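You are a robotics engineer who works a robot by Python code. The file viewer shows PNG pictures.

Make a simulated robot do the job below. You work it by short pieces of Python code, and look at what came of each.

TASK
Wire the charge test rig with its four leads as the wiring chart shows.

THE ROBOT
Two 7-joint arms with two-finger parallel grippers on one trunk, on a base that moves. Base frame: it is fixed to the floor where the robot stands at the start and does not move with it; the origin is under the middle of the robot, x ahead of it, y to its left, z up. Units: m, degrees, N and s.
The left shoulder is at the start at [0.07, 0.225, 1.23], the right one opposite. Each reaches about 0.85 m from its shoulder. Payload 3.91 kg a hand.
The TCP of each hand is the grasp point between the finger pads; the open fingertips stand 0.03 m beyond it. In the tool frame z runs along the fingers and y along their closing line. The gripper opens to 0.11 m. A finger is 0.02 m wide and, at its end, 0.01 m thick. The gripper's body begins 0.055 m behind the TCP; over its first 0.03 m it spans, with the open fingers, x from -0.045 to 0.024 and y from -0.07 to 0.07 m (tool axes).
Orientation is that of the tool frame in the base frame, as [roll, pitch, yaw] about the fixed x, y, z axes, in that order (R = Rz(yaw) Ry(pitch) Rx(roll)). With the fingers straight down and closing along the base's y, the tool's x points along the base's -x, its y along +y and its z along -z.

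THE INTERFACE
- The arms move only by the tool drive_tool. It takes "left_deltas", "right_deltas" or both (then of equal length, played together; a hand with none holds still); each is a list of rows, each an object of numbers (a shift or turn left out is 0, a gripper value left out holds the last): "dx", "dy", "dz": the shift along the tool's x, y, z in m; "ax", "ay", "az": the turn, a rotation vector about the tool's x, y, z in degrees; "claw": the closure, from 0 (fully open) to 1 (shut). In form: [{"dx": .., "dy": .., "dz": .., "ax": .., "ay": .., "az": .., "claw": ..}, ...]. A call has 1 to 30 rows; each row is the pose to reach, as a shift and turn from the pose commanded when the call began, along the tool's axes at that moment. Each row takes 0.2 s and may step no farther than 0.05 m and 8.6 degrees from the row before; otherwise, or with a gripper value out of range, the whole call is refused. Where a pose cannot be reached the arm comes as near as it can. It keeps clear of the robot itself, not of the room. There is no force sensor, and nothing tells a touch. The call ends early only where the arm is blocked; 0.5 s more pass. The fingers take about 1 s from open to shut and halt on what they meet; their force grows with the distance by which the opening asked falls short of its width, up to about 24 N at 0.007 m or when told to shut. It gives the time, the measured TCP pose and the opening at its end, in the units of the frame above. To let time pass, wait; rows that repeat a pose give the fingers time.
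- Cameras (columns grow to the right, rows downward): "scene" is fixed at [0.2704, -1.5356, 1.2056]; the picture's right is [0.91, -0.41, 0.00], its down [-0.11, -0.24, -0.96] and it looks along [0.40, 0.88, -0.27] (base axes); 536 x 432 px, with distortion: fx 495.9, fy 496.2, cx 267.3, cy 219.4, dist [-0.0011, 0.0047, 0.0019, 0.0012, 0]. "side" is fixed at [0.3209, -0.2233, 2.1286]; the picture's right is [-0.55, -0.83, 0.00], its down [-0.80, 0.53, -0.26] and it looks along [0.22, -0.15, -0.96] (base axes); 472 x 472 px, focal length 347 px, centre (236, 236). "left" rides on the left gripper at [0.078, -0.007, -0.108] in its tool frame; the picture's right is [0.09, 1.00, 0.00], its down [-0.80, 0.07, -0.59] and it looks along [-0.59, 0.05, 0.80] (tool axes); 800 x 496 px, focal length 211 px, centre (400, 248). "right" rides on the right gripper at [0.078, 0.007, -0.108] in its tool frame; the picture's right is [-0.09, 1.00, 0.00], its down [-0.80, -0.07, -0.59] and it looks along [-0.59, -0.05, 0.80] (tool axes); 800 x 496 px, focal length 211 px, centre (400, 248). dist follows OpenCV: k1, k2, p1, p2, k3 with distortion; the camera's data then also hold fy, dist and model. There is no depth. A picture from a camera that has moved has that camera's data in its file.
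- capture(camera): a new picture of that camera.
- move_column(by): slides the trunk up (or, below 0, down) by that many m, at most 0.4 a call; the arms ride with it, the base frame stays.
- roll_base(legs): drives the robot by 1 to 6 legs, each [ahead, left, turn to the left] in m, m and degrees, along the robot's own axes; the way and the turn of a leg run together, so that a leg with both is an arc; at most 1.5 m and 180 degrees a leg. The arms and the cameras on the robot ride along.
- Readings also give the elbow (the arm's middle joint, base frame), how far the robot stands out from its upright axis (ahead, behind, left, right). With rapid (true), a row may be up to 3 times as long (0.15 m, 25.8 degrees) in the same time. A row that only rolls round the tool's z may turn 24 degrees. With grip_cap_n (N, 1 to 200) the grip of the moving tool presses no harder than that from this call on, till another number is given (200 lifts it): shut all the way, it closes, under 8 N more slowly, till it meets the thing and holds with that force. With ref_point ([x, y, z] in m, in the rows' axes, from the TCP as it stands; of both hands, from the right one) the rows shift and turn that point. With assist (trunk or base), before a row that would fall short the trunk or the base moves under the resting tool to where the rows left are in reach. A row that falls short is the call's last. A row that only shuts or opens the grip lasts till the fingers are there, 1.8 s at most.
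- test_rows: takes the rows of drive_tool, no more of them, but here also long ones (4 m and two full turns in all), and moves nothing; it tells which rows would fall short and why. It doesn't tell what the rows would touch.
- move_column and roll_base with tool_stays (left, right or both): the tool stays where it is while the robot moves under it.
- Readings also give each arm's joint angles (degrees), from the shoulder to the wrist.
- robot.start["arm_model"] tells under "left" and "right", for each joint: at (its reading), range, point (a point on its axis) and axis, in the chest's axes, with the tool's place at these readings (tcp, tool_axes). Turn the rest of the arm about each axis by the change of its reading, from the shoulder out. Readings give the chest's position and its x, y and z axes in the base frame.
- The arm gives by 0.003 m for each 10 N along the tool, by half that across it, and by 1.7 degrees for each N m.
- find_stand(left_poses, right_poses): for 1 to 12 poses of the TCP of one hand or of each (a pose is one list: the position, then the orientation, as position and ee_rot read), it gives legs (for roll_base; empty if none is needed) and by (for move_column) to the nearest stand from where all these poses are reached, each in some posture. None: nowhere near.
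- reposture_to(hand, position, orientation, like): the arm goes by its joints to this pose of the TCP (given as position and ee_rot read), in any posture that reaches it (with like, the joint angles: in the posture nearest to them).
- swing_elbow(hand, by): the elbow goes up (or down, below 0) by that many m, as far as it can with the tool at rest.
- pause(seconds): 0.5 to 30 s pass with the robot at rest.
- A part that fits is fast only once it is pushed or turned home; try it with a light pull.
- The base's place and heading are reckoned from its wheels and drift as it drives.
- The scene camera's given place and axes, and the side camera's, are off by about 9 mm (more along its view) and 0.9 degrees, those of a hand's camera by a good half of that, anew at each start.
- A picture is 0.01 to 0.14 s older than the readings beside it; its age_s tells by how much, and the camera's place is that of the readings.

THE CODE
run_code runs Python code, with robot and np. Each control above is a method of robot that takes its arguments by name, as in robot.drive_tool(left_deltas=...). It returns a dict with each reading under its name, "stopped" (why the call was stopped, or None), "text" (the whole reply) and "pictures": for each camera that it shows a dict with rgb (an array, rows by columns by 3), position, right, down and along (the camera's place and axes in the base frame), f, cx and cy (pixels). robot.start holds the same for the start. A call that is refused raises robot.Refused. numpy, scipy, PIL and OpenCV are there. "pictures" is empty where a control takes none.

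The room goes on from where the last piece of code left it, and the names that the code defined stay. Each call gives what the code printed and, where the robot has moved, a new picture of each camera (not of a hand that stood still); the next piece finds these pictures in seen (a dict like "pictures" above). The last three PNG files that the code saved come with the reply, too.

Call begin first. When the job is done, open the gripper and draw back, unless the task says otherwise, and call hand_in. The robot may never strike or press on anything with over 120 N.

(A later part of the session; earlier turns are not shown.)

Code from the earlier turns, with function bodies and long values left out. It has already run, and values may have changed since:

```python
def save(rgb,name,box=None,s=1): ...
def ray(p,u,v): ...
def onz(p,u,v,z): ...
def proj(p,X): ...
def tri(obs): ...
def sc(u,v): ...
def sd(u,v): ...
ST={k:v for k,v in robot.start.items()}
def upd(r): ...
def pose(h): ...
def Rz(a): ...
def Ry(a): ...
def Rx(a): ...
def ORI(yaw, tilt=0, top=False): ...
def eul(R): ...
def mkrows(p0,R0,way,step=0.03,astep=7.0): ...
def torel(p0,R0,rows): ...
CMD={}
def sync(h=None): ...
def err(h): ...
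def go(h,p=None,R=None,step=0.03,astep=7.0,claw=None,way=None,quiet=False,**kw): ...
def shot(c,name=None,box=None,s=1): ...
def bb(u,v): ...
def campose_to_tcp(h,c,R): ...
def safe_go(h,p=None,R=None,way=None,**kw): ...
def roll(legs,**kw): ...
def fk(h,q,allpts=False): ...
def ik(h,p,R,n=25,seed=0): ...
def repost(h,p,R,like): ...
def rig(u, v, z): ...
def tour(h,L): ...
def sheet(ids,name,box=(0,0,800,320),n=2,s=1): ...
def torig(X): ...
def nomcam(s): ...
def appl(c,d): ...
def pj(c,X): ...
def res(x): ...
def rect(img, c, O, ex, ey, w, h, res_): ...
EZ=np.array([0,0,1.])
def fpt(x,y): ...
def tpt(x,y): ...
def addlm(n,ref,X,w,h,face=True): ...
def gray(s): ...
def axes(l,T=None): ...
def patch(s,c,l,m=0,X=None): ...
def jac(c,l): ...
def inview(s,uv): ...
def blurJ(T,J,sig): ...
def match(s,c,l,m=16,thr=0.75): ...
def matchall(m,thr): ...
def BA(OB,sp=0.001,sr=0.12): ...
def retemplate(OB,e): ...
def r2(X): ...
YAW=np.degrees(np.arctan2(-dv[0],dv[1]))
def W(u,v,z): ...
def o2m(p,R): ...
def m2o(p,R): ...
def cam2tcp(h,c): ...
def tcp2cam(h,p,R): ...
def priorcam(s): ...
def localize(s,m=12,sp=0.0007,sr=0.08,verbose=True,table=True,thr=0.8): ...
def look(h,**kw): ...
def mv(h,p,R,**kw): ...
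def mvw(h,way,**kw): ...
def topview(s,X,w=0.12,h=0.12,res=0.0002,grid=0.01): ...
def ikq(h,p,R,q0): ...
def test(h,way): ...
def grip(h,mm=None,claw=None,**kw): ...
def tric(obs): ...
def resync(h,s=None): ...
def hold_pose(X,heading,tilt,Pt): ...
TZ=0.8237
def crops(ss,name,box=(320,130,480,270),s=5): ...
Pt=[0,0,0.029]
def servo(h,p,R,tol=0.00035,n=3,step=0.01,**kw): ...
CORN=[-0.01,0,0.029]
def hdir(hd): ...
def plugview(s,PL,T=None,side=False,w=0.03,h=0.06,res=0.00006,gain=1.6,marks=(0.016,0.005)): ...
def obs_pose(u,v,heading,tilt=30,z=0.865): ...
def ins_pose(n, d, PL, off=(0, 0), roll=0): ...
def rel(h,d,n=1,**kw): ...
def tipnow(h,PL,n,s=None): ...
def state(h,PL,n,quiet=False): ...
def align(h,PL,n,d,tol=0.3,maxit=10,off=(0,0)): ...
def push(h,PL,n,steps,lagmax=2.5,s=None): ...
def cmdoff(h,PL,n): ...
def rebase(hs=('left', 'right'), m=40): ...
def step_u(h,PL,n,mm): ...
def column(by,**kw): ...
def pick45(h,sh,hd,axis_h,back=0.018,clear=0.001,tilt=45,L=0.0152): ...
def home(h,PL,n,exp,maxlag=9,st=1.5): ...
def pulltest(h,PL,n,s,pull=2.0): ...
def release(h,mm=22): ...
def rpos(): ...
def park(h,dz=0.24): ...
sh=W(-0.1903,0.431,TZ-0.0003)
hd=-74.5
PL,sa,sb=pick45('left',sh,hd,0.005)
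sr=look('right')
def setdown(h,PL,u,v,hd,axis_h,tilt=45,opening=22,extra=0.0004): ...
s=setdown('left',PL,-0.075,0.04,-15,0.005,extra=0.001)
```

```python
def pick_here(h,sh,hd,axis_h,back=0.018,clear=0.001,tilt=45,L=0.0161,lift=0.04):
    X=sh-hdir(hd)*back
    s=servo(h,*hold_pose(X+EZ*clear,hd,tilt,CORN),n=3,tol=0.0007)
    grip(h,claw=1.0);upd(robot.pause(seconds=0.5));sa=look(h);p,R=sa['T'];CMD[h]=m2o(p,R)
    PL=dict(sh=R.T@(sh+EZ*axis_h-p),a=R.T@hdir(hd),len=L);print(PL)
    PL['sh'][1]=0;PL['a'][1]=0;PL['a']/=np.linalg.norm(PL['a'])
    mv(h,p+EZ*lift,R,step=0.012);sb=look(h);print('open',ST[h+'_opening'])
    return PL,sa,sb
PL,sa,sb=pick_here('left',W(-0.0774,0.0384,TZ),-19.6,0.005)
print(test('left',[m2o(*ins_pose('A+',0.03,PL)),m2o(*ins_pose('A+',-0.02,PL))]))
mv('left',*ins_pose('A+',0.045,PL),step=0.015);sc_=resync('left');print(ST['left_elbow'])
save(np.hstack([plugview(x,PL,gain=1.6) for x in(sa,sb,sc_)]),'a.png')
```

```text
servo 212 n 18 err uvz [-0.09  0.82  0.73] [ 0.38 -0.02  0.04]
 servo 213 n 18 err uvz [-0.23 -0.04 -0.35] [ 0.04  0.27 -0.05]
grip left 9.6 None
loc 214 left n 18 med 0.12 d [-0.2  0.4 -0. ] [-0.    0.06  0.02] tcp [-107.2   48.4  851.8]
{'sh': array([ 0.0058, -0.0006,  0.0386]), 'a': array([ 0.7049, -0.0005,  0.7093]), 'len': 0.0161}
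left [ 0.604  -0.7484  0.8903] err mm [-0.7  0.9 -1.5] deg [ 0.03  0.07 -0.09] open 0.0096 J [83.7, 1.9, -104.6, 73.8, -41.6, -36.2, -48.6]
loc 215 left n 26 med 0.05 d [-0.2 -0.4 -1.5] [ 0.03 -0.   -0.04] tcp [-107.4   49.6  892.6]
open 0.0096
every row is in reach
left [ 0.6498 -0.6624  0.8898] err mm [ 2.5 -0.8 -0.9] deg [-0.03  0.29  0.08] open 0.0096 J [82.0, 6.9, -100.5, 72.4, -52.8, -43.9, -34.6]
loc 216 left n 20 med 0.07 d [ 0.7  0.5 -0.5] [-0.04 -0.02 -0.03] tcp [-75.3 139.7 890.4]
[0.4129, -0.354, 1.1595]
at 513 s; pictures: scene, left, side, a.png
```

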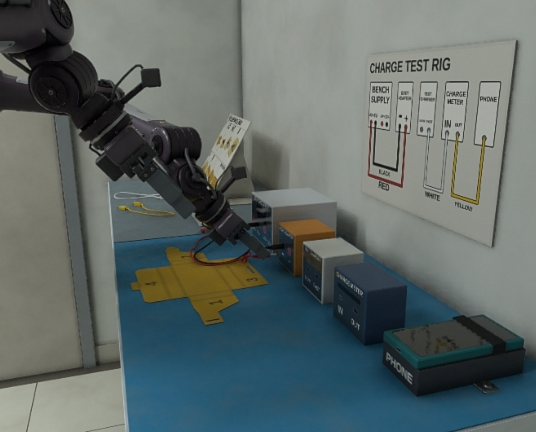

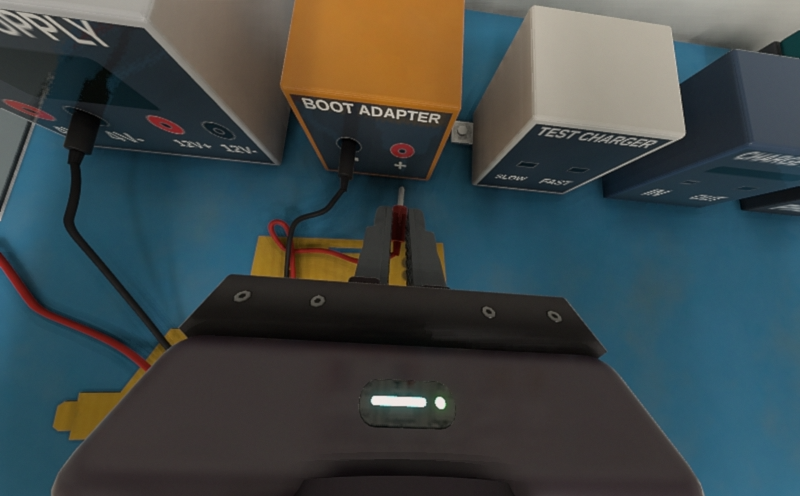

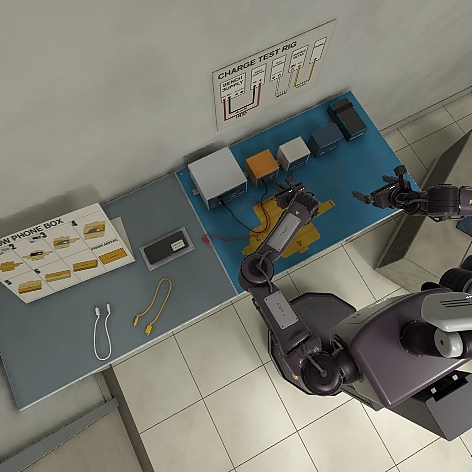

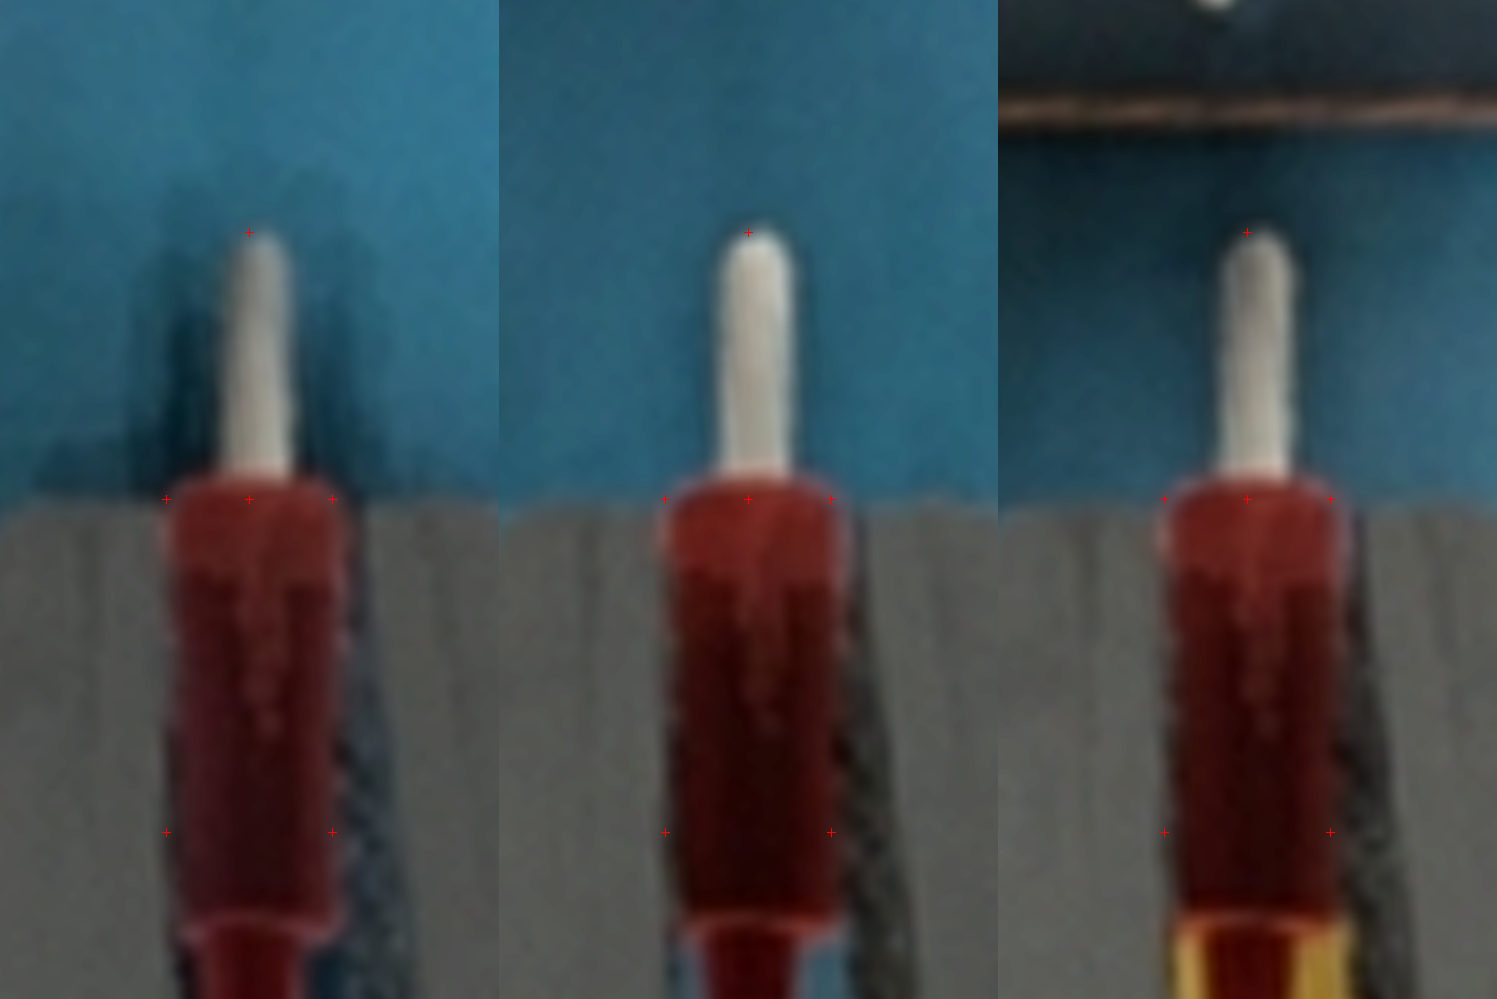

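```python
def adj(PL,sh_right,tip_right):
    PL['sh']=PL['sh']+np.array([0,sh_right/1000,0]);a=PL['a']+np.array([0,(tip_right-sh_right)/1000/PL['len'],0]);PL['a']=a/np.linalg.norm(a)
adj(PL,0.45,0.68)
def enter(h,PL,n,steps,tol=0.45,gap=0.0018,lagmax=3.6):
    go(h,*m2o(*ins_pose(n,PL['len']+0.006,PL)),step=0.01,quiet=True);upd(robot.pause(seconds=0.5))
    s=align(h,PL,n,PL['len']+gap,tol=tol,maxit=7)
    out=push(h,PL,n,steps,s=s,lagmax=lagmax);print('cmd',cmdoff(h,PL,n));return out
out=enter('left',PL,'A+',[2,2,2,3,3])
if out[-1]['e'][0]>-10:
    out2,ok=home('left',PL,'A+',-0.1)
    if ok: pulltest('left',PL,'A+',out2[-1])
    out=out+out2
save(np.hstack([plugview(x,PL,res=0.0001,gain=2) for x in out[::3]+out[-1:]]),'a.png')
```

```text
id 217 n 15 shoulder u, tip v z [-22.49   0.2    1.39] yaw,pitch,roll [-0.2  -0.   -0.17] open 9.6
  id 218 n 14 shoulder u, tip v z [-18.24   0.2    0.11] yaw,pitch,roll [-0.22 -0.01 -0.17] open 9.6
  id 219 n 14 shoulder u, tip v z [-16.4    1.22  -1.25] yaw,pitch,roll [-0.19 -0.01 -0.18] open 9.6
     sent 2 lag 0.17
  id 220 n 13 shoulder u, tip v z [-14.64   0.74  -0.48] yaw,pitch,roll [-0.29  0.07 -0.21] open 9.6
     sent 4 lag 0.41
  id 221 n 13 shoulder u, tip v z [-14.58   0.73  -0.65] yaw,pitch,roll [-0.36 -0.   -0.21] open 9.6
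     sent 6 lag 2.34
  id 222 n 12 shoulder u, tip v z [-14.08   0.38  -0.45] yaw,pitch,roll [-0.43 -0.17 -0.14] open 9.6
     sent 9 lag 4.84
cmd [-8.97 -0.18 -1.25]
at 521 s; pictures: scene, left, side, a.png
```

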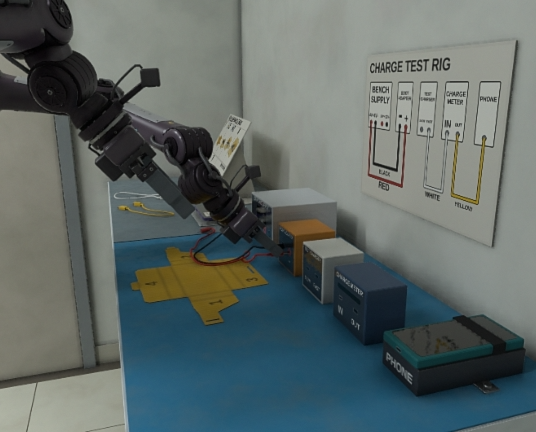

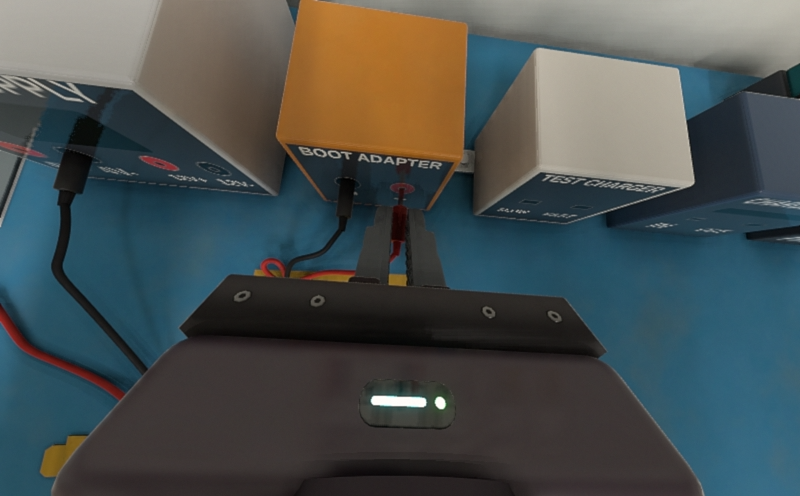

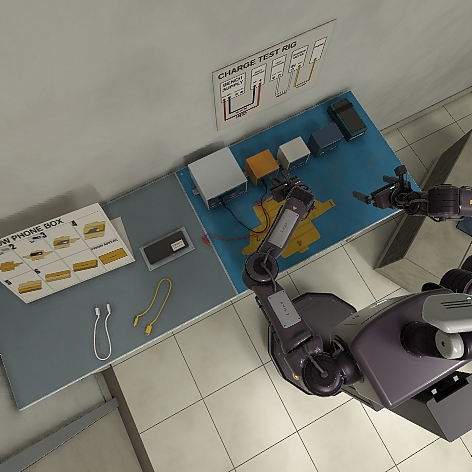

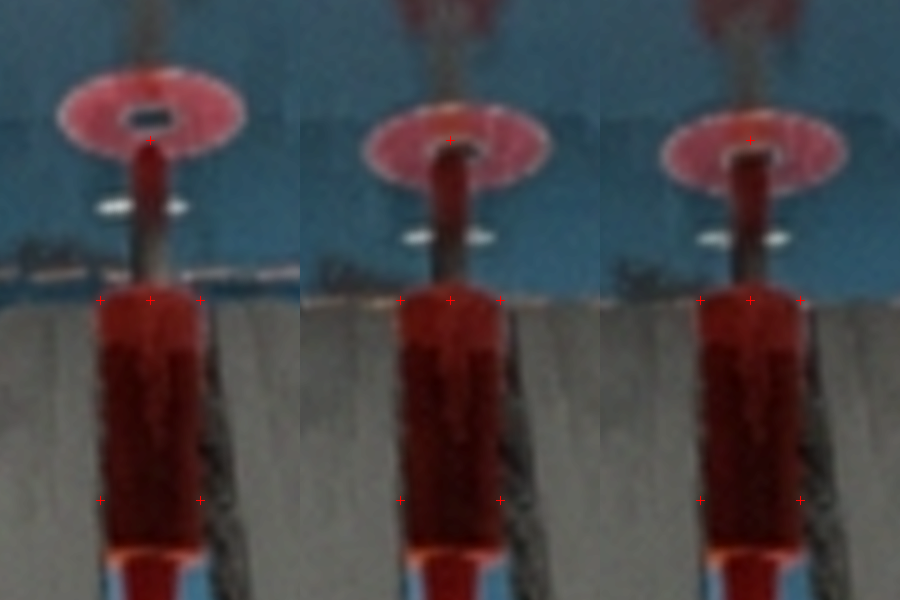

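```python
def creep(h,PL,n,u_in,off0=0.0,maxit=25,tol=0.45,tgt=(0,0),lagok=2.2):
    out=[]
    for k in range(maxit):
        s=state(h,PL,n);out.append(s);assert s['n']>=4
        if s['e'][0]>u_in: print('entered');return out,True
        lag=cmdoff(h,PL,n)[0]-s['e'][0]-off0;e=np.array(tgt)-s['e'][1:];big=np.abs(e).max()
        fw=(1.5 if big<tol else 0.5) if lag<lagok else (0.7 if (big<0.25 and lag<3.5) else min(0,lagok-0.3-lag))
        if big>1.0 and fw>0: fw=0
        c=np.clip(e*0.8,-0.8,0.8)*(np.abs(e)>0.12)
        print('      lag',round(lag,2),'-> step',round(fw,2),c.round(2))
        r=rel(h,np.r_[fw,c]/1000,step=0.002);upd(robot.pause(seconds=0.5))
        if r['stopped']: break
    return out,False
out,ok=creep('left',PL,'A+',-12.0,maxit=12)
print(cmdoff('left',PL,'A+'))
```

```text
id 223 n 13 shoulder u, tip v z [-14.08   0.38  -0.46] yaw,pitch,roll [-0.43 -0.17 -0.14] open 9.6
      lag 5.11 -> step -3.21 [-0.3   0.37]
  id 224 n 12 shoulder u, tip v z [-12.24   0.14   0.46] yaw,pitch,roll [-0.33  0.28 -0.24] open 9.6
      lag 0.07 -> step 0.5 [-0.11 -0.37]
  id 225 n 12 shoulder u, tip v z [-12.49   0.16   0.41] yaw,pitch,roll [-0.34  0.22 -0.25] open 9.6
      lag 0.82 -> step 1.5 [-0.13 -0.33]
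  id 226 n 12 shoulder u, tip v z [-12.17   0.18   0.29] yaw,pitch,roll [-0.1   0.53 -0.25] open 9.6
      lag 2.0 -> step 1.5 [-0.14 -0.23]
  id 227 n 12 shoulder u, tip v z [-11.03   0.16   0.18] yaw,pitch,roll [-0.05  0.5  -0.21] open 9.6
entered
[-8.67 -0.87 -1.81]
at 525 s; pictures: scene, side
```

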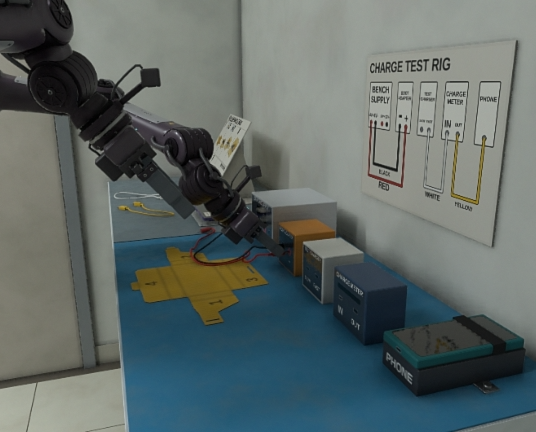

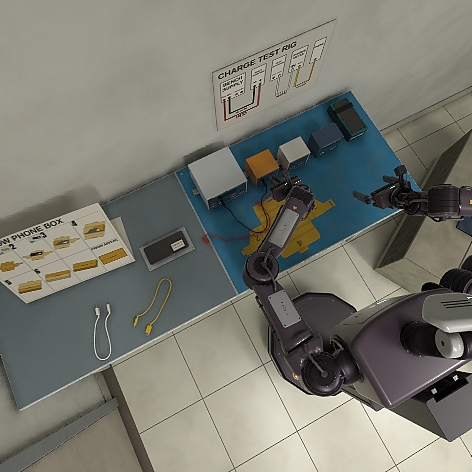

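```python
rel('left',(0.002,0.0005,0.0013));upd(robot.pause(seconds=0.5))
out2,ok=home('left',PL,'A+',-0.1)
if ok: pulltest('left',PL,'A+',out2[-1])
save(np.hstack([plugview(x,PL,res=0.0001,gain=2) for x in out2[::3]+out2[-1:]]),'a.png')
```

```text
id 229 n 10 shoulder u, tip v z [-7.65  0.21  0.27] yaw,pitch,roll [-0.22  0.21 -0.24] open 9.6
     cmd [-5.17 -0.37 -0.51]
  id 230 n 10 shoulder u, tip v z [-6.14  0.19  0.28] yaw,pitch,roll [-0.23  0.13 -0.23] open 9.6
     cmd [-3.67 -0.37 -0.51]
  id 231 n 9 shoulder u, tip v z [-5.52  0.18  0.27] yaw,pitch,roll [-0.08  0.06 -0.14] open 9.6
     cmd [-2.17 -0.37 -0.51]
  id 232 n 9 shoulder u, tip v z [-5.27  0.18  0.24] yaw,pitch,roll [-0.16 -0.08 -0.15] open 9.6
     cmd [-0.67 -0.37 -0.51]
  id 233 n 9 shoulder u, tip v z [-4.58  0.19  0.24] yaw,pitch,roll [-0.18 -0.32 -0.12] open 9.6
     cmd [ 0.83 -0.37 -0.51]
  id 234 n 9 shoulder u, tip v z [-4.04  0.18  0.24] yaw,pitch,roll [-0.25 -0.36 -0.13] open 9.6
     cmd [ 2.33 -0.37 -0.51]
  id 235 n 8 shoulder u, tip v z [-1.23  0.15  0.21] yaw,pitch,roll [-0.17 -0.13 -0.15] open 9.6
     cmd [ 3.83 -0.37 -0.51]
  id 236 n 8 shoulder u, tip v z [0.27 0.15 0.22] yaw,pitch,roll [-0.21 -0.17 -0.14] open 9.6
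     cmd [ 5.33 -0.37 -0.51]
  id 237 n 8 shoulder u, tip v z [0.28 0.14 0.16] yaw,pitch,roll [-0.21 -0.32 -0.11] open 9.6
     cmd [ 6.83 -0.37 -0.51]
hard stop
  id 238 n 8 shoulder u, tip v z [0.24 0.19 0.3 ] yaw,pitch,roll [-0.15  0.27 -0.39] open 9.6
     cmd [ 0.27 -0.37 -0.51]
  id 239 n 9 shoulder u, tip v z [0.19 0.22 0.34] yaw,pitch,roll [-0.11  0.64 -0.44] open 9.6
     cmd [-1.73 -0.37 -0.51]
  id 240 n 8 shoulder u, tip v z [0.17 0.22 0.29] yaw,pitch,roll [-0.16  0.26 -0.34] open 9.6
     cmd [ 0.77 -0.37 -0.51]
moved under pull -0.09 final -0.11
at 538 s; pictures: scene, left, side, a.png
```

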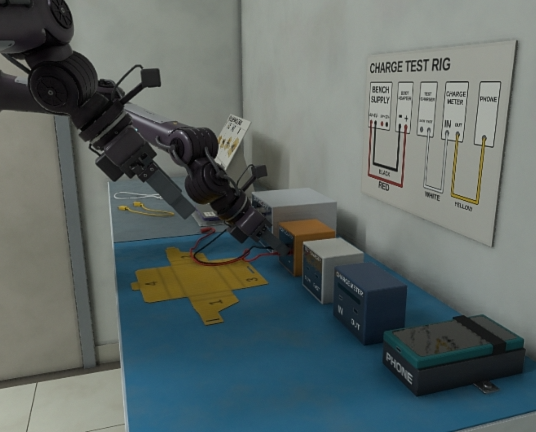

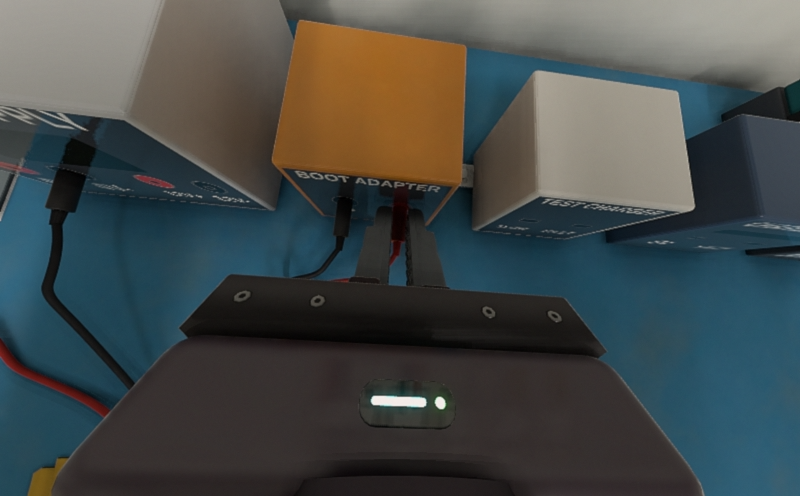

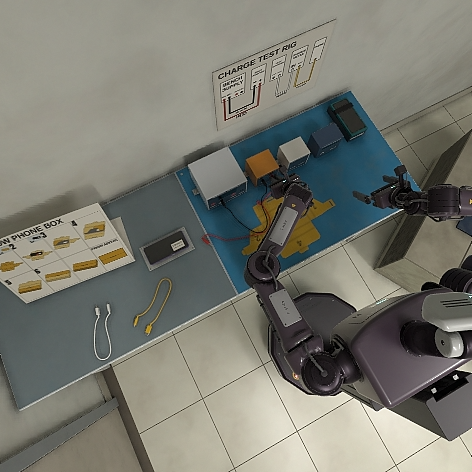

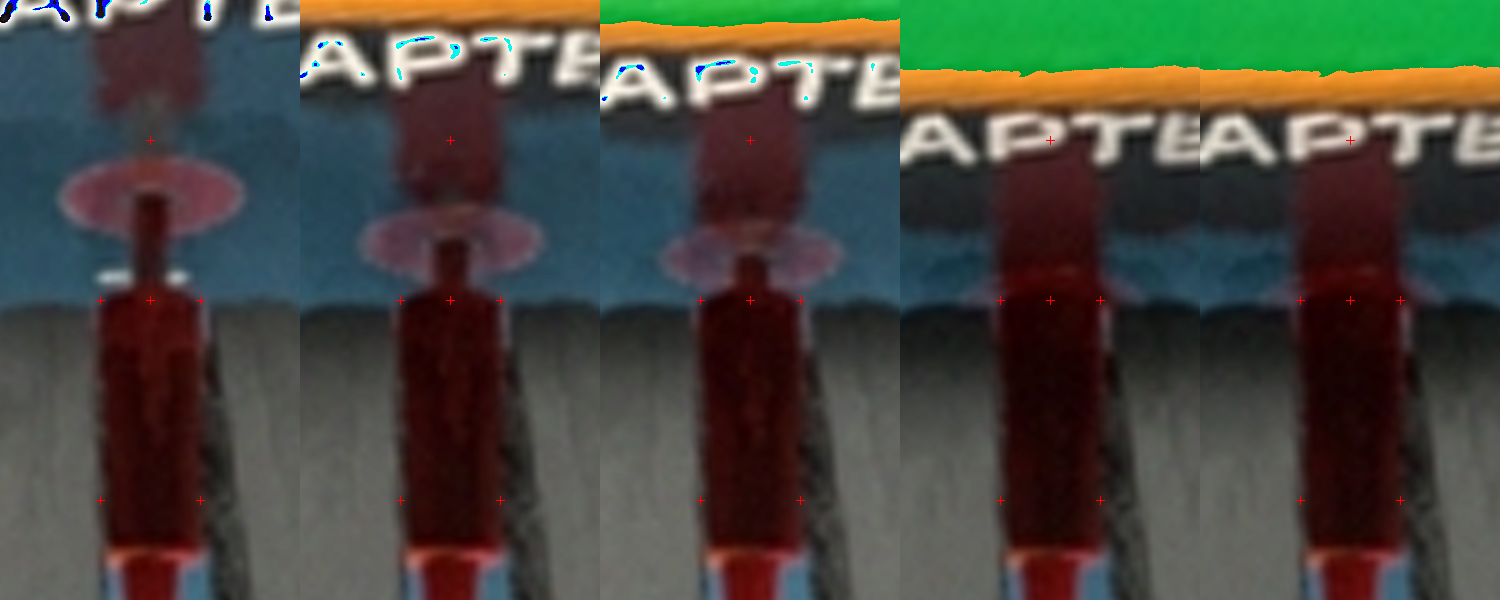

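```python
s=release('left',20)
mvw('left',[hold_pose(W(-0.12,0.2,TZ+0.14),0,40,Pt),hold_pose(W(-0.22,0.42,TZ+0.12),0,35,Pt)])
grip('left',claw=0)
s=resync('left');save(topview(s,W(-0.13,0.38,TZ+0.003),0.5,0.30,0.00035,0.025),'b.png')
```

```text
grip left 19.5 None
loc 241 left n 8 med 0.04 d [ 0.7  0.5 -0.1] [-0.02  0.01 -0.01] tcp [-30.9 142.2 890.3]
left [ 0.6805 -0.6646  0.9312] err mm [-0.3  0.1  0.9] deg [-0.    0.02  0.1 ] open 0.0195 J [85.1, 5.5, -97.3, 67.1, -55.2, -40.9, -37.3]
loc 242 left n 8 med 0.05 d [ 0.6  0.1 -0.6] [-0.    0.03  0.04] tcp [-43.5 142.  931.6]
left [ 0.5263 -0.3644  0.9673] err mm [ 1.2 -0.4 -0.2] deg [ 0.03  0.2  -0.25] open 0.0195 J [94.0, 70.0, -97.8, 128.5, -65.5, -30.4, -37.8]
grip left 109.8 None
loc 243 left n 25 med 0.11 d [-0.1  0.5 -0.7] [ 0.07 -0.02  0.  ] tcp [-235.8  420.8  967.6]
at 546 s; pictures: scene, left, side, b.png
```

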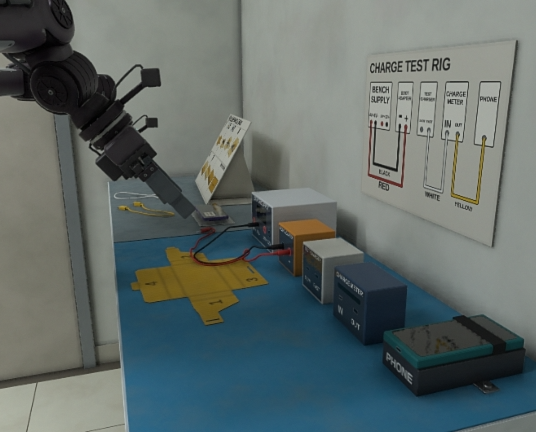

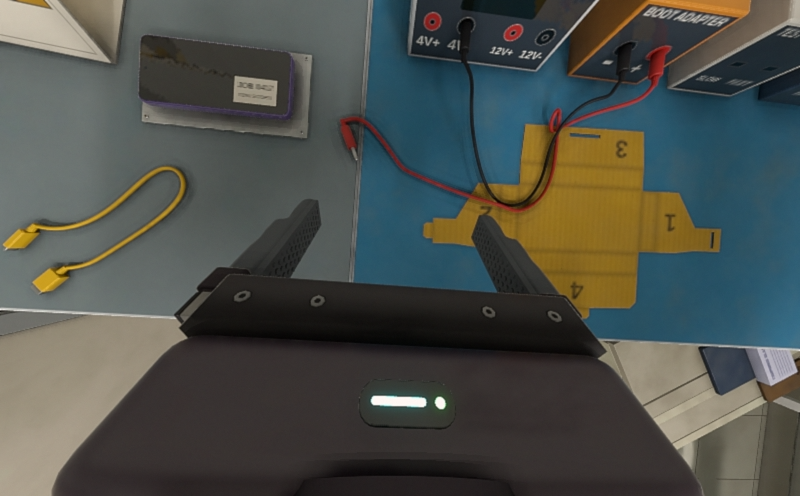

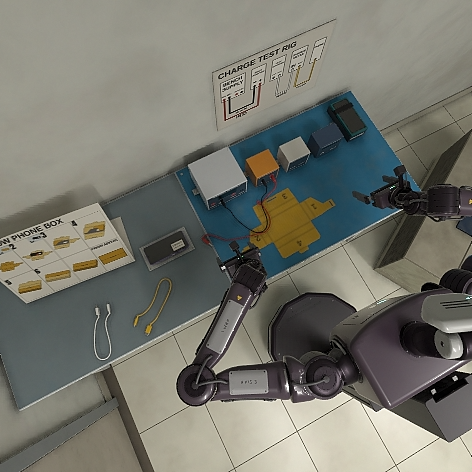

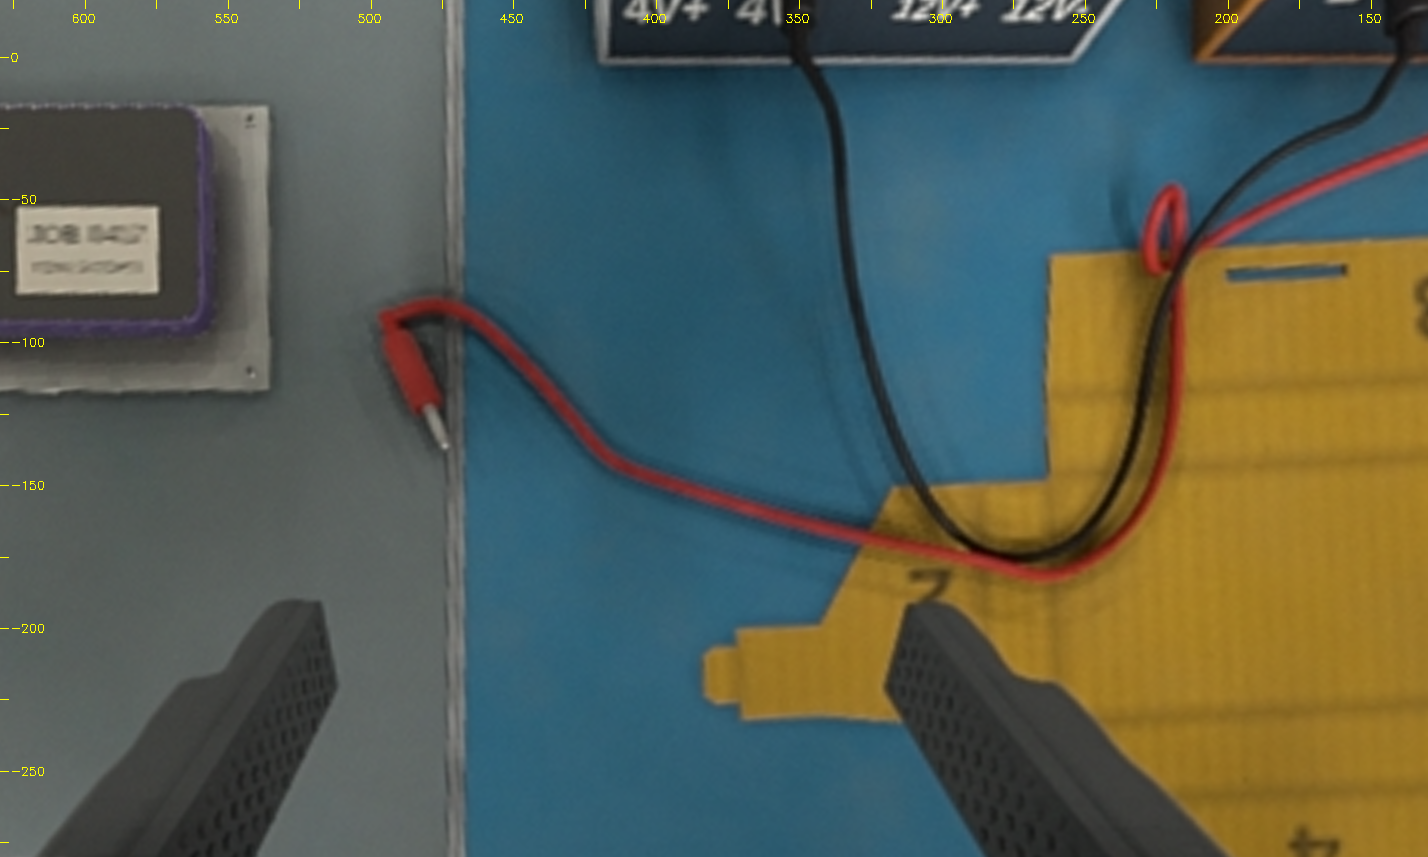

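```python
grip('left',22)
mvw('left',[hold_pose(W(-0.15,0.48,TZ+0.1),90,0,Pt),hold_pose(W(-0.13,0.48,TZ+0.07),170,0,Pt),hold_pose(W(-0.111,0.484,TZ+0.03),204,0,Pt)])
s=resync('left');save(np.clip(topview(s,W(-0.11,0.48,TZ+.005),0.1,0.1,0.000125)*1.3,0,255),'b.png');print(ST['left_elbow'])
```

```text
grip left 21.5 None
NOT MOVED: left hand would fall short: row 24, 25, 26, 27 (row 24: joint 3, 7 at its end (1 is at the shoulder); short by 0.002 m and 50.0 degrees; another posture of the arm reaches the last pose; with assist the robot looks for a place from which the rows are in reach)
loc 244 left n 26 med 0.1 d [-0.8  0.4  0. ] [0.04 0.04 0.02] tcp [-235.6  420.   967.8]
[0.2731, -0.0723, 1.2172]
at 548 s; pictures: scene, left, side, b.png
```

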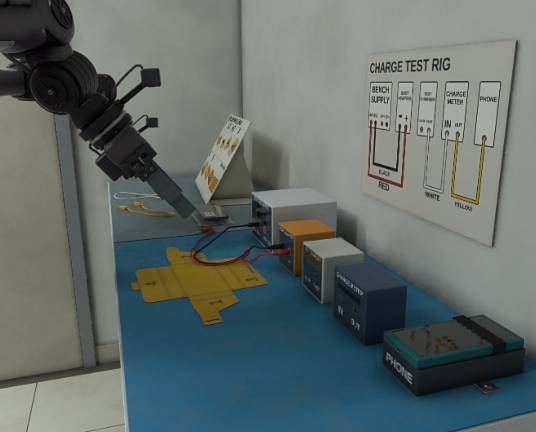

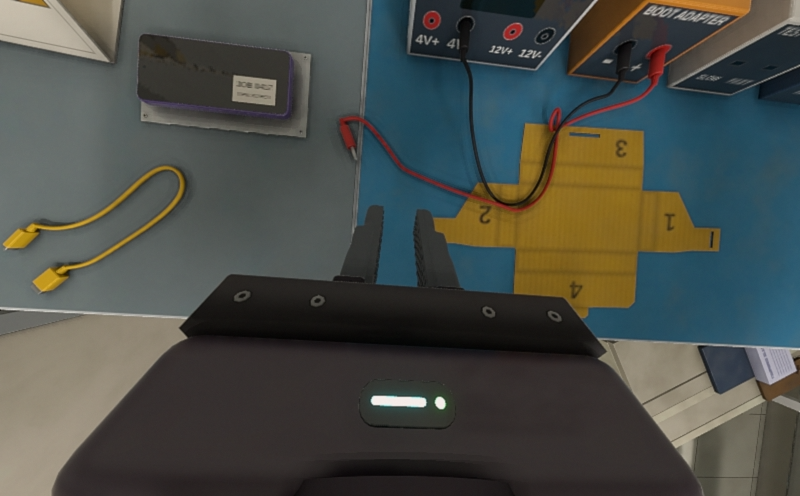

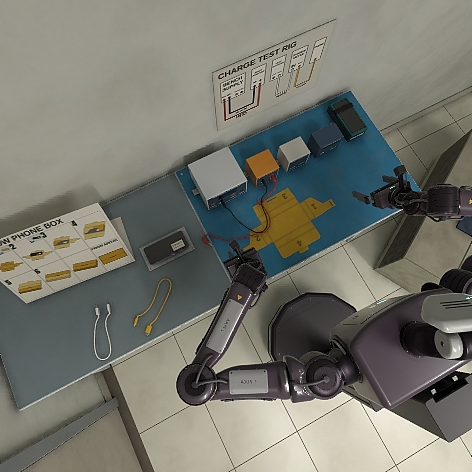

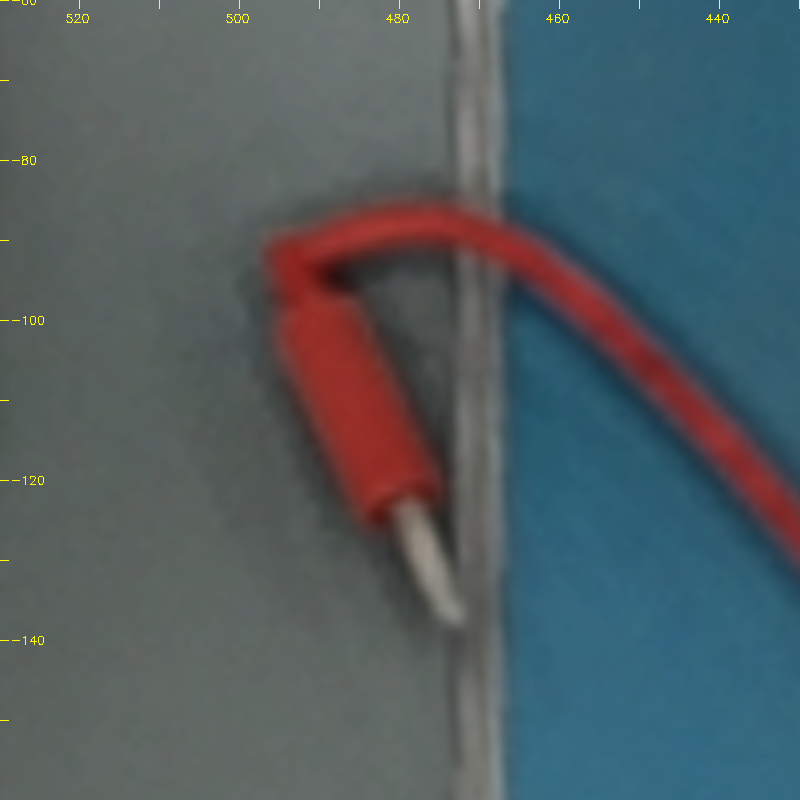

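```python
r=mv('left',*hold_pose(W(-0.112,0.484,TZ+0.03),24,0,Pt));s=resync('left')
way=[hold_pose(W(-0.112,0.484,TZ+0.04),24,0,Pt),hold_pose(W(-0.15,0.47,TZ+0.04),-50,0,Pt),hold_pose(W(-0.14,0.435,TZ+0.03),-120,0,Pt)]
t=test('left',[m2o(*x) for x in way]);print(t)
if r and 'every row' in t:
    mv('left',*hold_pose(W(-0.112,0.484,TZ+0.0015),24,0,Pt),step=0.01)
    grip('left',claw=1)
    mvw('left',way,step=0.015)
    s=look('left');print(ST['left_opening'])
```

```text
left [ 0.6584 -0.3173  0.8815] err mm [ 1.4 -0.5 -1.2] deg [-0.1  -0.03  0.05] open 0.0215 J [90.6, 34.9, -105.0, 56.9, -77.6, 8.4, -43.2]
loc 245 left n 5 med 0.13 d [-1.  -0.3 -0. ] [-0.05  0.08  0.  ] tcp [-111.2  484.5  881.4]
every row is in reach
left [ 0.6551 -0.317   0.854 ] err mm [-1.9 -0.2 -0.2] deg [-0.04 -0.22 -0.05] open 0.0215 J [88.7, 34.0, -108.6, 56.2, -72.7, 9.5, -42.1]
grip left 9.8 None
left [ 0.6228 -0.3609  0.8836] err mm [-0.   0.8  0.9] deg [ 0.44 -0.08 -0.05] open 0.0098 J [106.1, 30.8, -132.0, 75.6, -60.4, 20.9, -164.7]
loc 246 left n 4 med 0.12 d [-0.2  0.3  0.4] [ 0.06 -0.1  -0.04] tcp [-139.7  435.3  883.7]
0.0098
at 557 s; pictures: scene, left, side
```

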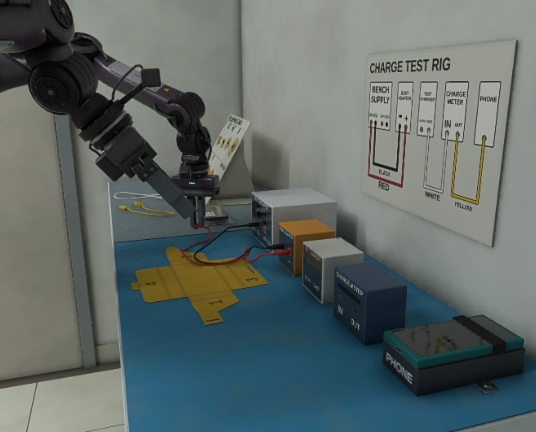

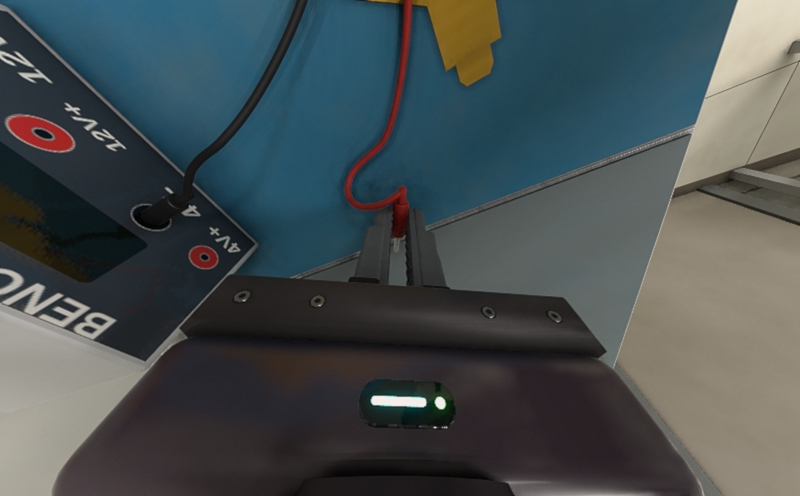

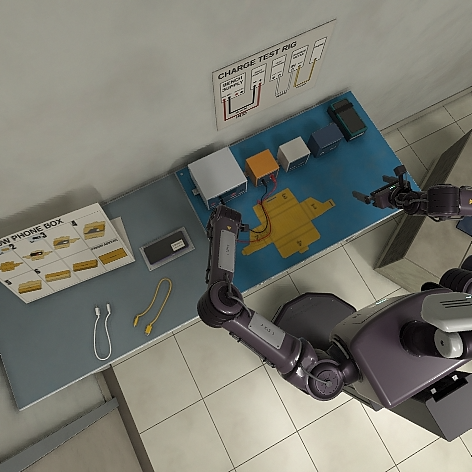

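```python
mvw('left',[hold_pose(W(-0.21,0.52,TZ+0.03),-115,0,Pt),hold_pose(W(-0.16,0.48,TZ+0.03),-120,0,Pt),hold_pose(W(-0.105,0.435,TZ+0.02),-122,0,Pt)],step=0.012)
s0=look('left')
r=mv('left',*hold_pose(W(-0.105,0.435,TZ+0.002),-122,0,Pt),step=0.008)
grip('left',22)
mvw('left',[hold_pose(W(-0.105,0.435,TZ+0.07),-122,0,Pt),hold_pose(W(-0.13,0.43,TZ+0.09),-30,10,Pt),hold_pose(W(-0.11,0.43,TZ+0.05),55,45,Pt)])
s=resync('left');save(np.clip(topview(s,W(-0.11,0.42,TZ+.005),0.12,0.12,0.00015)*1.3,0,255),'b.png');print(ST['left_elbow'])
save(s0['rgb'],'a.png')
```

```text
left [ 0.656  -0.3653  0.8746] err mm [-1.5  1.   1.9] deg [-0.11 -0.3   0.05] open 0.0098 J [100.7, 26.2, -129.2, 63.0, -62.1, 23.4, -172.4]
loc 247 left n 3 med 0.03 d [-0.7  0.4 -0.3] [ 0.   -0.02 -0.03] tcp [-106.8  435.3  874.3]
left [ 0.6556 -0.3656  0.8574] err mm [-1.9  0.7  2.7] deg [-0.11 -0.3   0.05] open 0.0098 J [98.5, 25.3, -129.5, 61.3, -60.5, 23.1, -172.4]
grip left 21.5 None
left [ 0.6369 -0.3846  0.8939] err mm [-1.2  1.1 -0.3] deg [ 0.34 -0.22 -0.28] open 0.0215 J [96.8, 17.0, -123.4, 79.9, -82.9, -27.9, 32.5]
loc 248 left n 4 med 0.04 d [ 0.1 -0.6  0.7] [-0.03  0.   -0.02] tcp [-122.6  414.4  893.6]
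[0.4133, -0.2992, 1.2329]
at 572 s; pictures: scene, left, side, b.png, a.png
```

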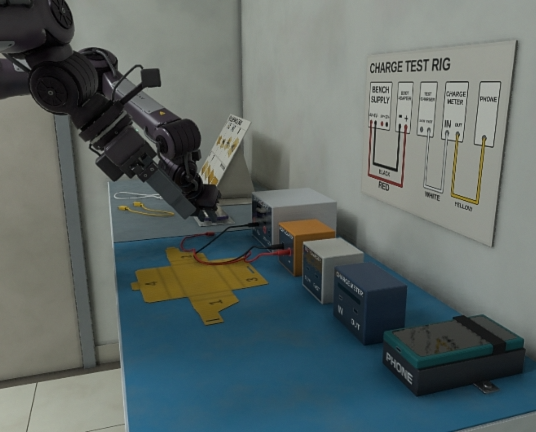

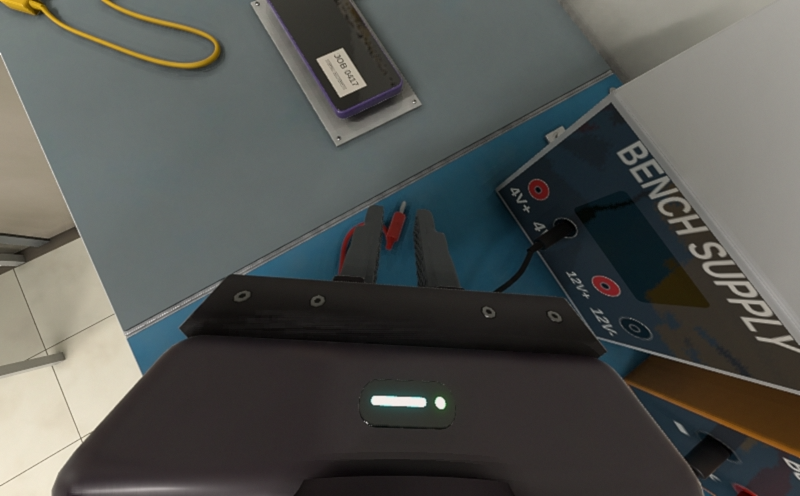

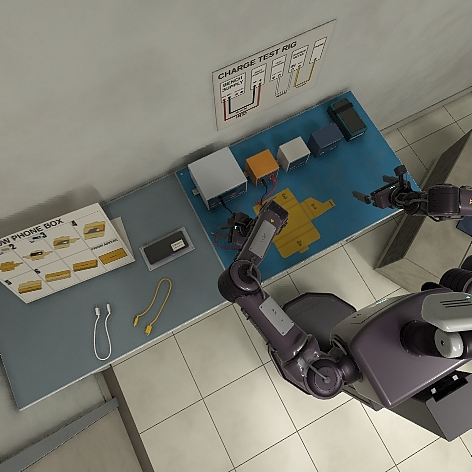

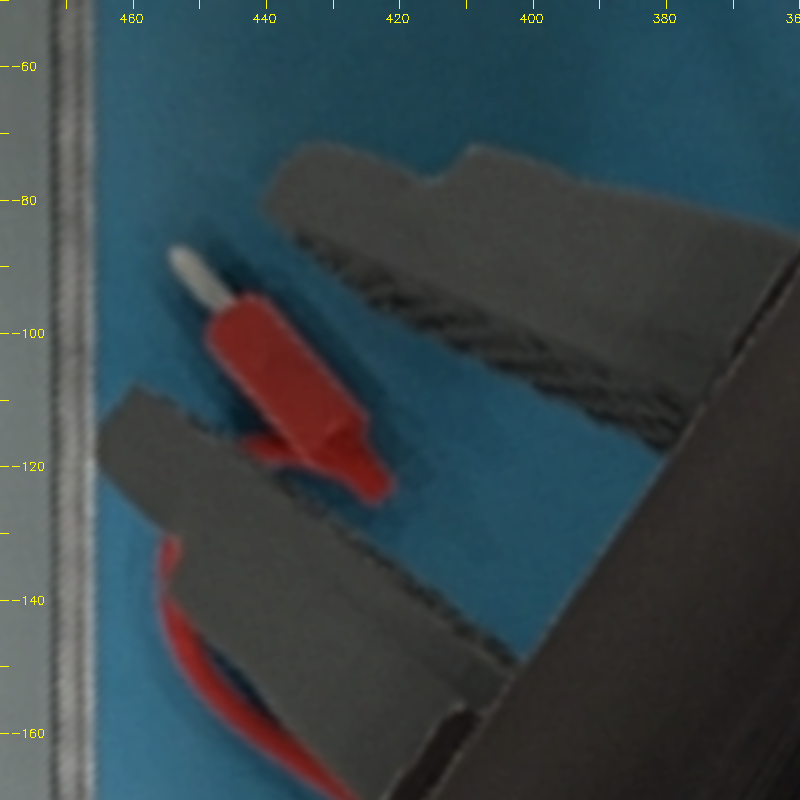

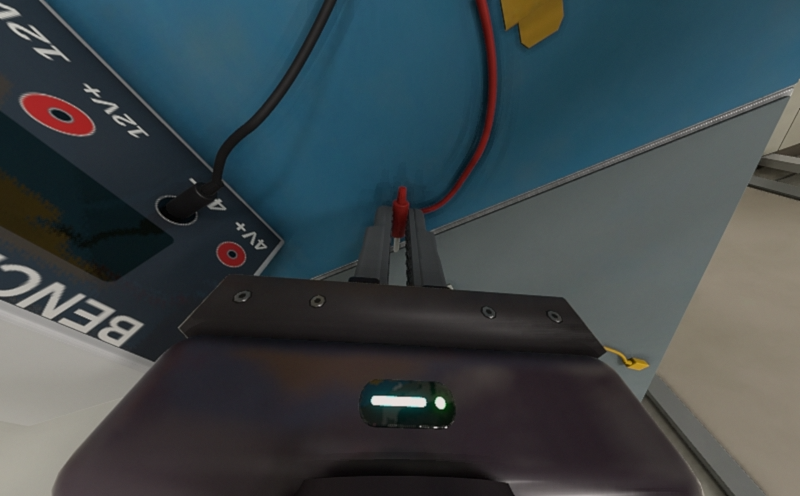

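```python
grip('left',20)
sh=W(-0.0988,0.4435,TZ-0.0002);hd=41
PL,sa,sb=pick45('left',sh,hd,0.005,back=0.008,clear=0.0015,L=0.0161)
mvw('left',[hold_pose(W(-0.13,0.45,TZ+0.11),20,45,PL['sh']),hold_pose(W(-0.18,0.45,TZ+0.11),5,45,PL['sh']),hold_pose(W(-0.12,0.44,TZ+0.07),5,45,PL['sh']),hold_pose(W(-0.075,0.435,TZ+0.025),5,45,PL['sh'])],step=0.012)
s=setdown('left',PL,-0.06,0.435,5,0.005,extra=0.0005)
save(np.clip(topview(s,W(-0.075,0.435,TZ+.005),0.08,0.08,0.0001)*1.5,0,255),'b.png')
```

```text
grip left 19.8 None
 servo 249 n 5 err uvz [ 0.9  -0.62  1.3 ] [-0.21 -0.02  0.34]
 servo 250 n 5 err uvz [ 0.1  -0.1   0.32] [-0.14  0.05 -0.2 ]
grip left 9.4 None
loc 251 left n 5 med 0.1 d [-0.2  0.1  1. ] [ 0.03 -0.05  0.02] tcp [-114.9  429.   852.4]
{'sh': array([-0.0015, -0.0005,  0.0322]), 'a': array([ 0.709 , -0.0039,  0.7052]), 'len': 0.0161}
left [ 0.6466 -0.3711  0.8929] err mm [-0.4 -0.1  0.5] deg [-0.05  0.03 -0.1 ] open 0.0094 J [100.3, 27.1, -125.0, 90.3, -71.2, -34.7, 16.5]
loc 252 left n 6 med 0.07 d [-0.6 -0.8  0.4] [-0.01  0.06 -0.01] tcp [-114.9  429.4  892.4]
open 0.0094
left [ 0.6642 -0.368   0.8725] err mm [-1.4  1.3 -0. ] deg [ 0.06 -0.2   0.12] open 0.0094 J [95.6, 50.8, -123.5, 99.4, -28.5, -35.3, -48.5]
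 servo 253 n 9 err uvz [-0.88  0.22 -0.49] [-0.01 -0.26  0.04]
 servo 254 n 9 err uvz [0.24 0.32 0.93] [0.25 0.3  0.04]
grip left 21.5 None
loc 255 left n 9 med 0.15 d [-0.6 -0.5  0.4] [ 0.06  0.08 -0.03] tcp [-81.7 433.6 854.5]
at 588 s; pictures: scene, left, side, b.png
```

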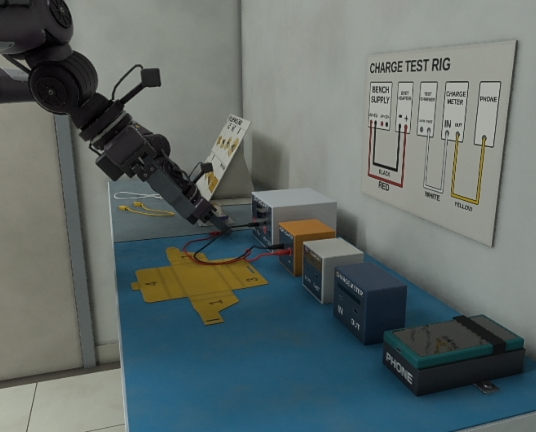

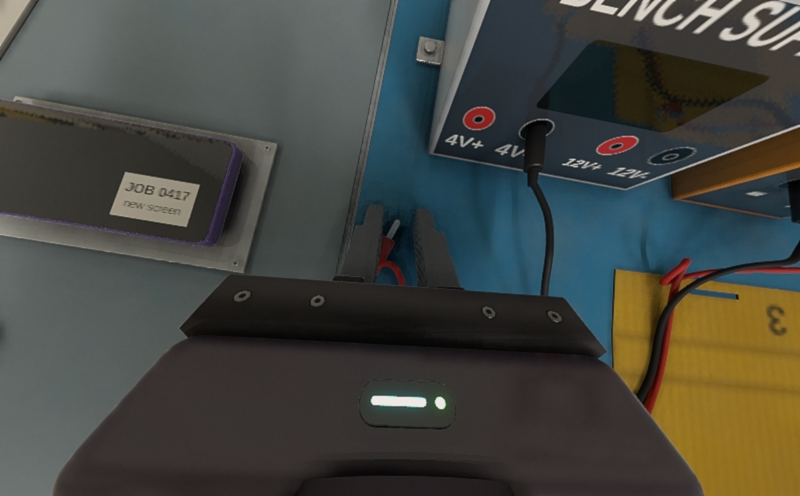

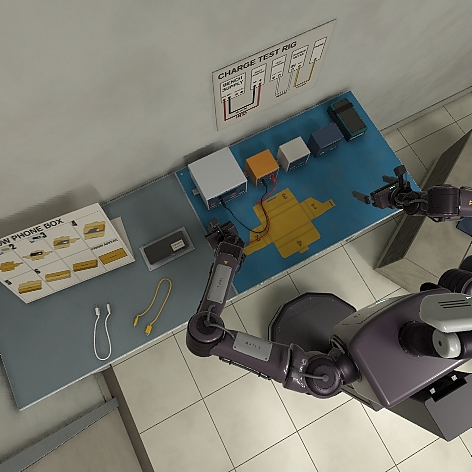

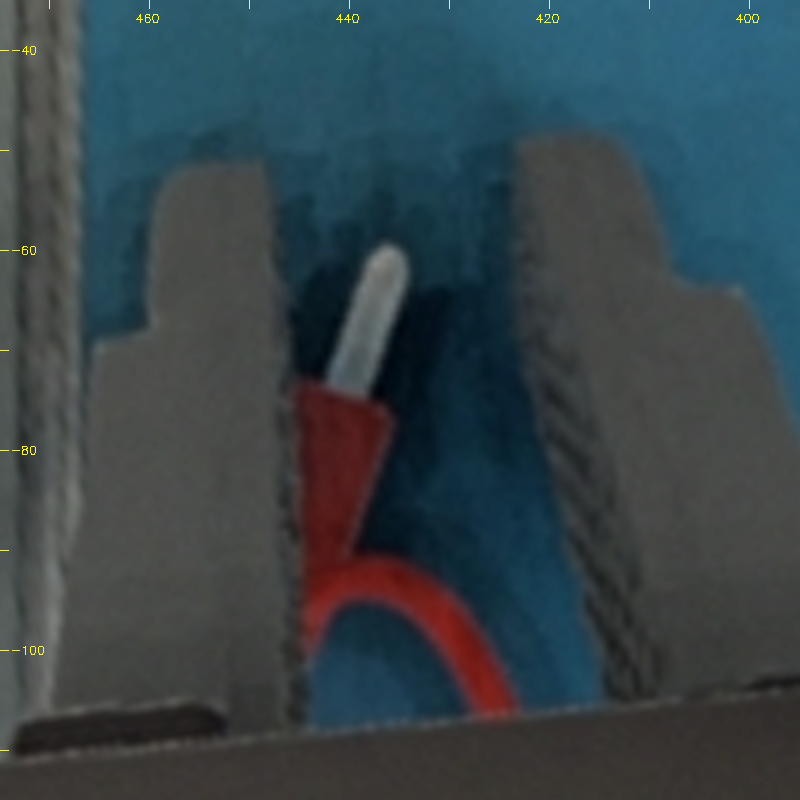

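```python
p,R=s['T'];mv('left',p+EZ*0.05,R,step=0.01);grip('left',60)
mv('left',*hold_pose(W(-0.125,0.44,TZ+0.06),-15,45,Pt));s1=resync('left')
mv('left',*hold_pose(W(-0.11,0.47,TZ+0.06),-75,55,Pt));s2=resync('left')
save(np.hstack([np.clip(topview(x,W(-0.11,0.43,TZ+.005),0.14,0.14,0.000175)*1.4,0,255) for x in(s1,s2)]),'b.png')
```

```text
left [ 0.6805 -0.3709  0.9031] err mm [ 0.  -0.2 -1.4] deg [ 0.17  0.01 -0.07] open 0.0215 J [97.2, 50.1, -120.2, 97.5, -34.0, -32.5, -47.4]
grip left 59.6 None
left [ 0.621  -0.3514  0.9024] err mm [ 1.6 -0.5 -1.8] deg [-0.32 -0.41 -0.29] open 0.0596 J [99.7, 68.3, -124.6, 109.8, -20.4, -20.6, -76.2]
loc 256 left n 20 med 0.13 d [-0.2  0.5 -1. ] [-0.02  0.    0.01] tcp [-143.2  445.5  903.7]
left [ 0.654  -0.3078  0.8993] err mm [-0.  -0.4 -1. ] deg [0.37 0.28 0.12] open 0.0596 J [93.2, 56.3, -127.4, 66.0, -11.9, 57.5, -121.1]
loc 257 left n 17 med 0.11 d [-0.3  1.1 -0.3] [ 0.1  -0.    0.05] tcp [-117.1  493.7  899.9]
at 594 s; pictures: scene, left, side, b.png
```

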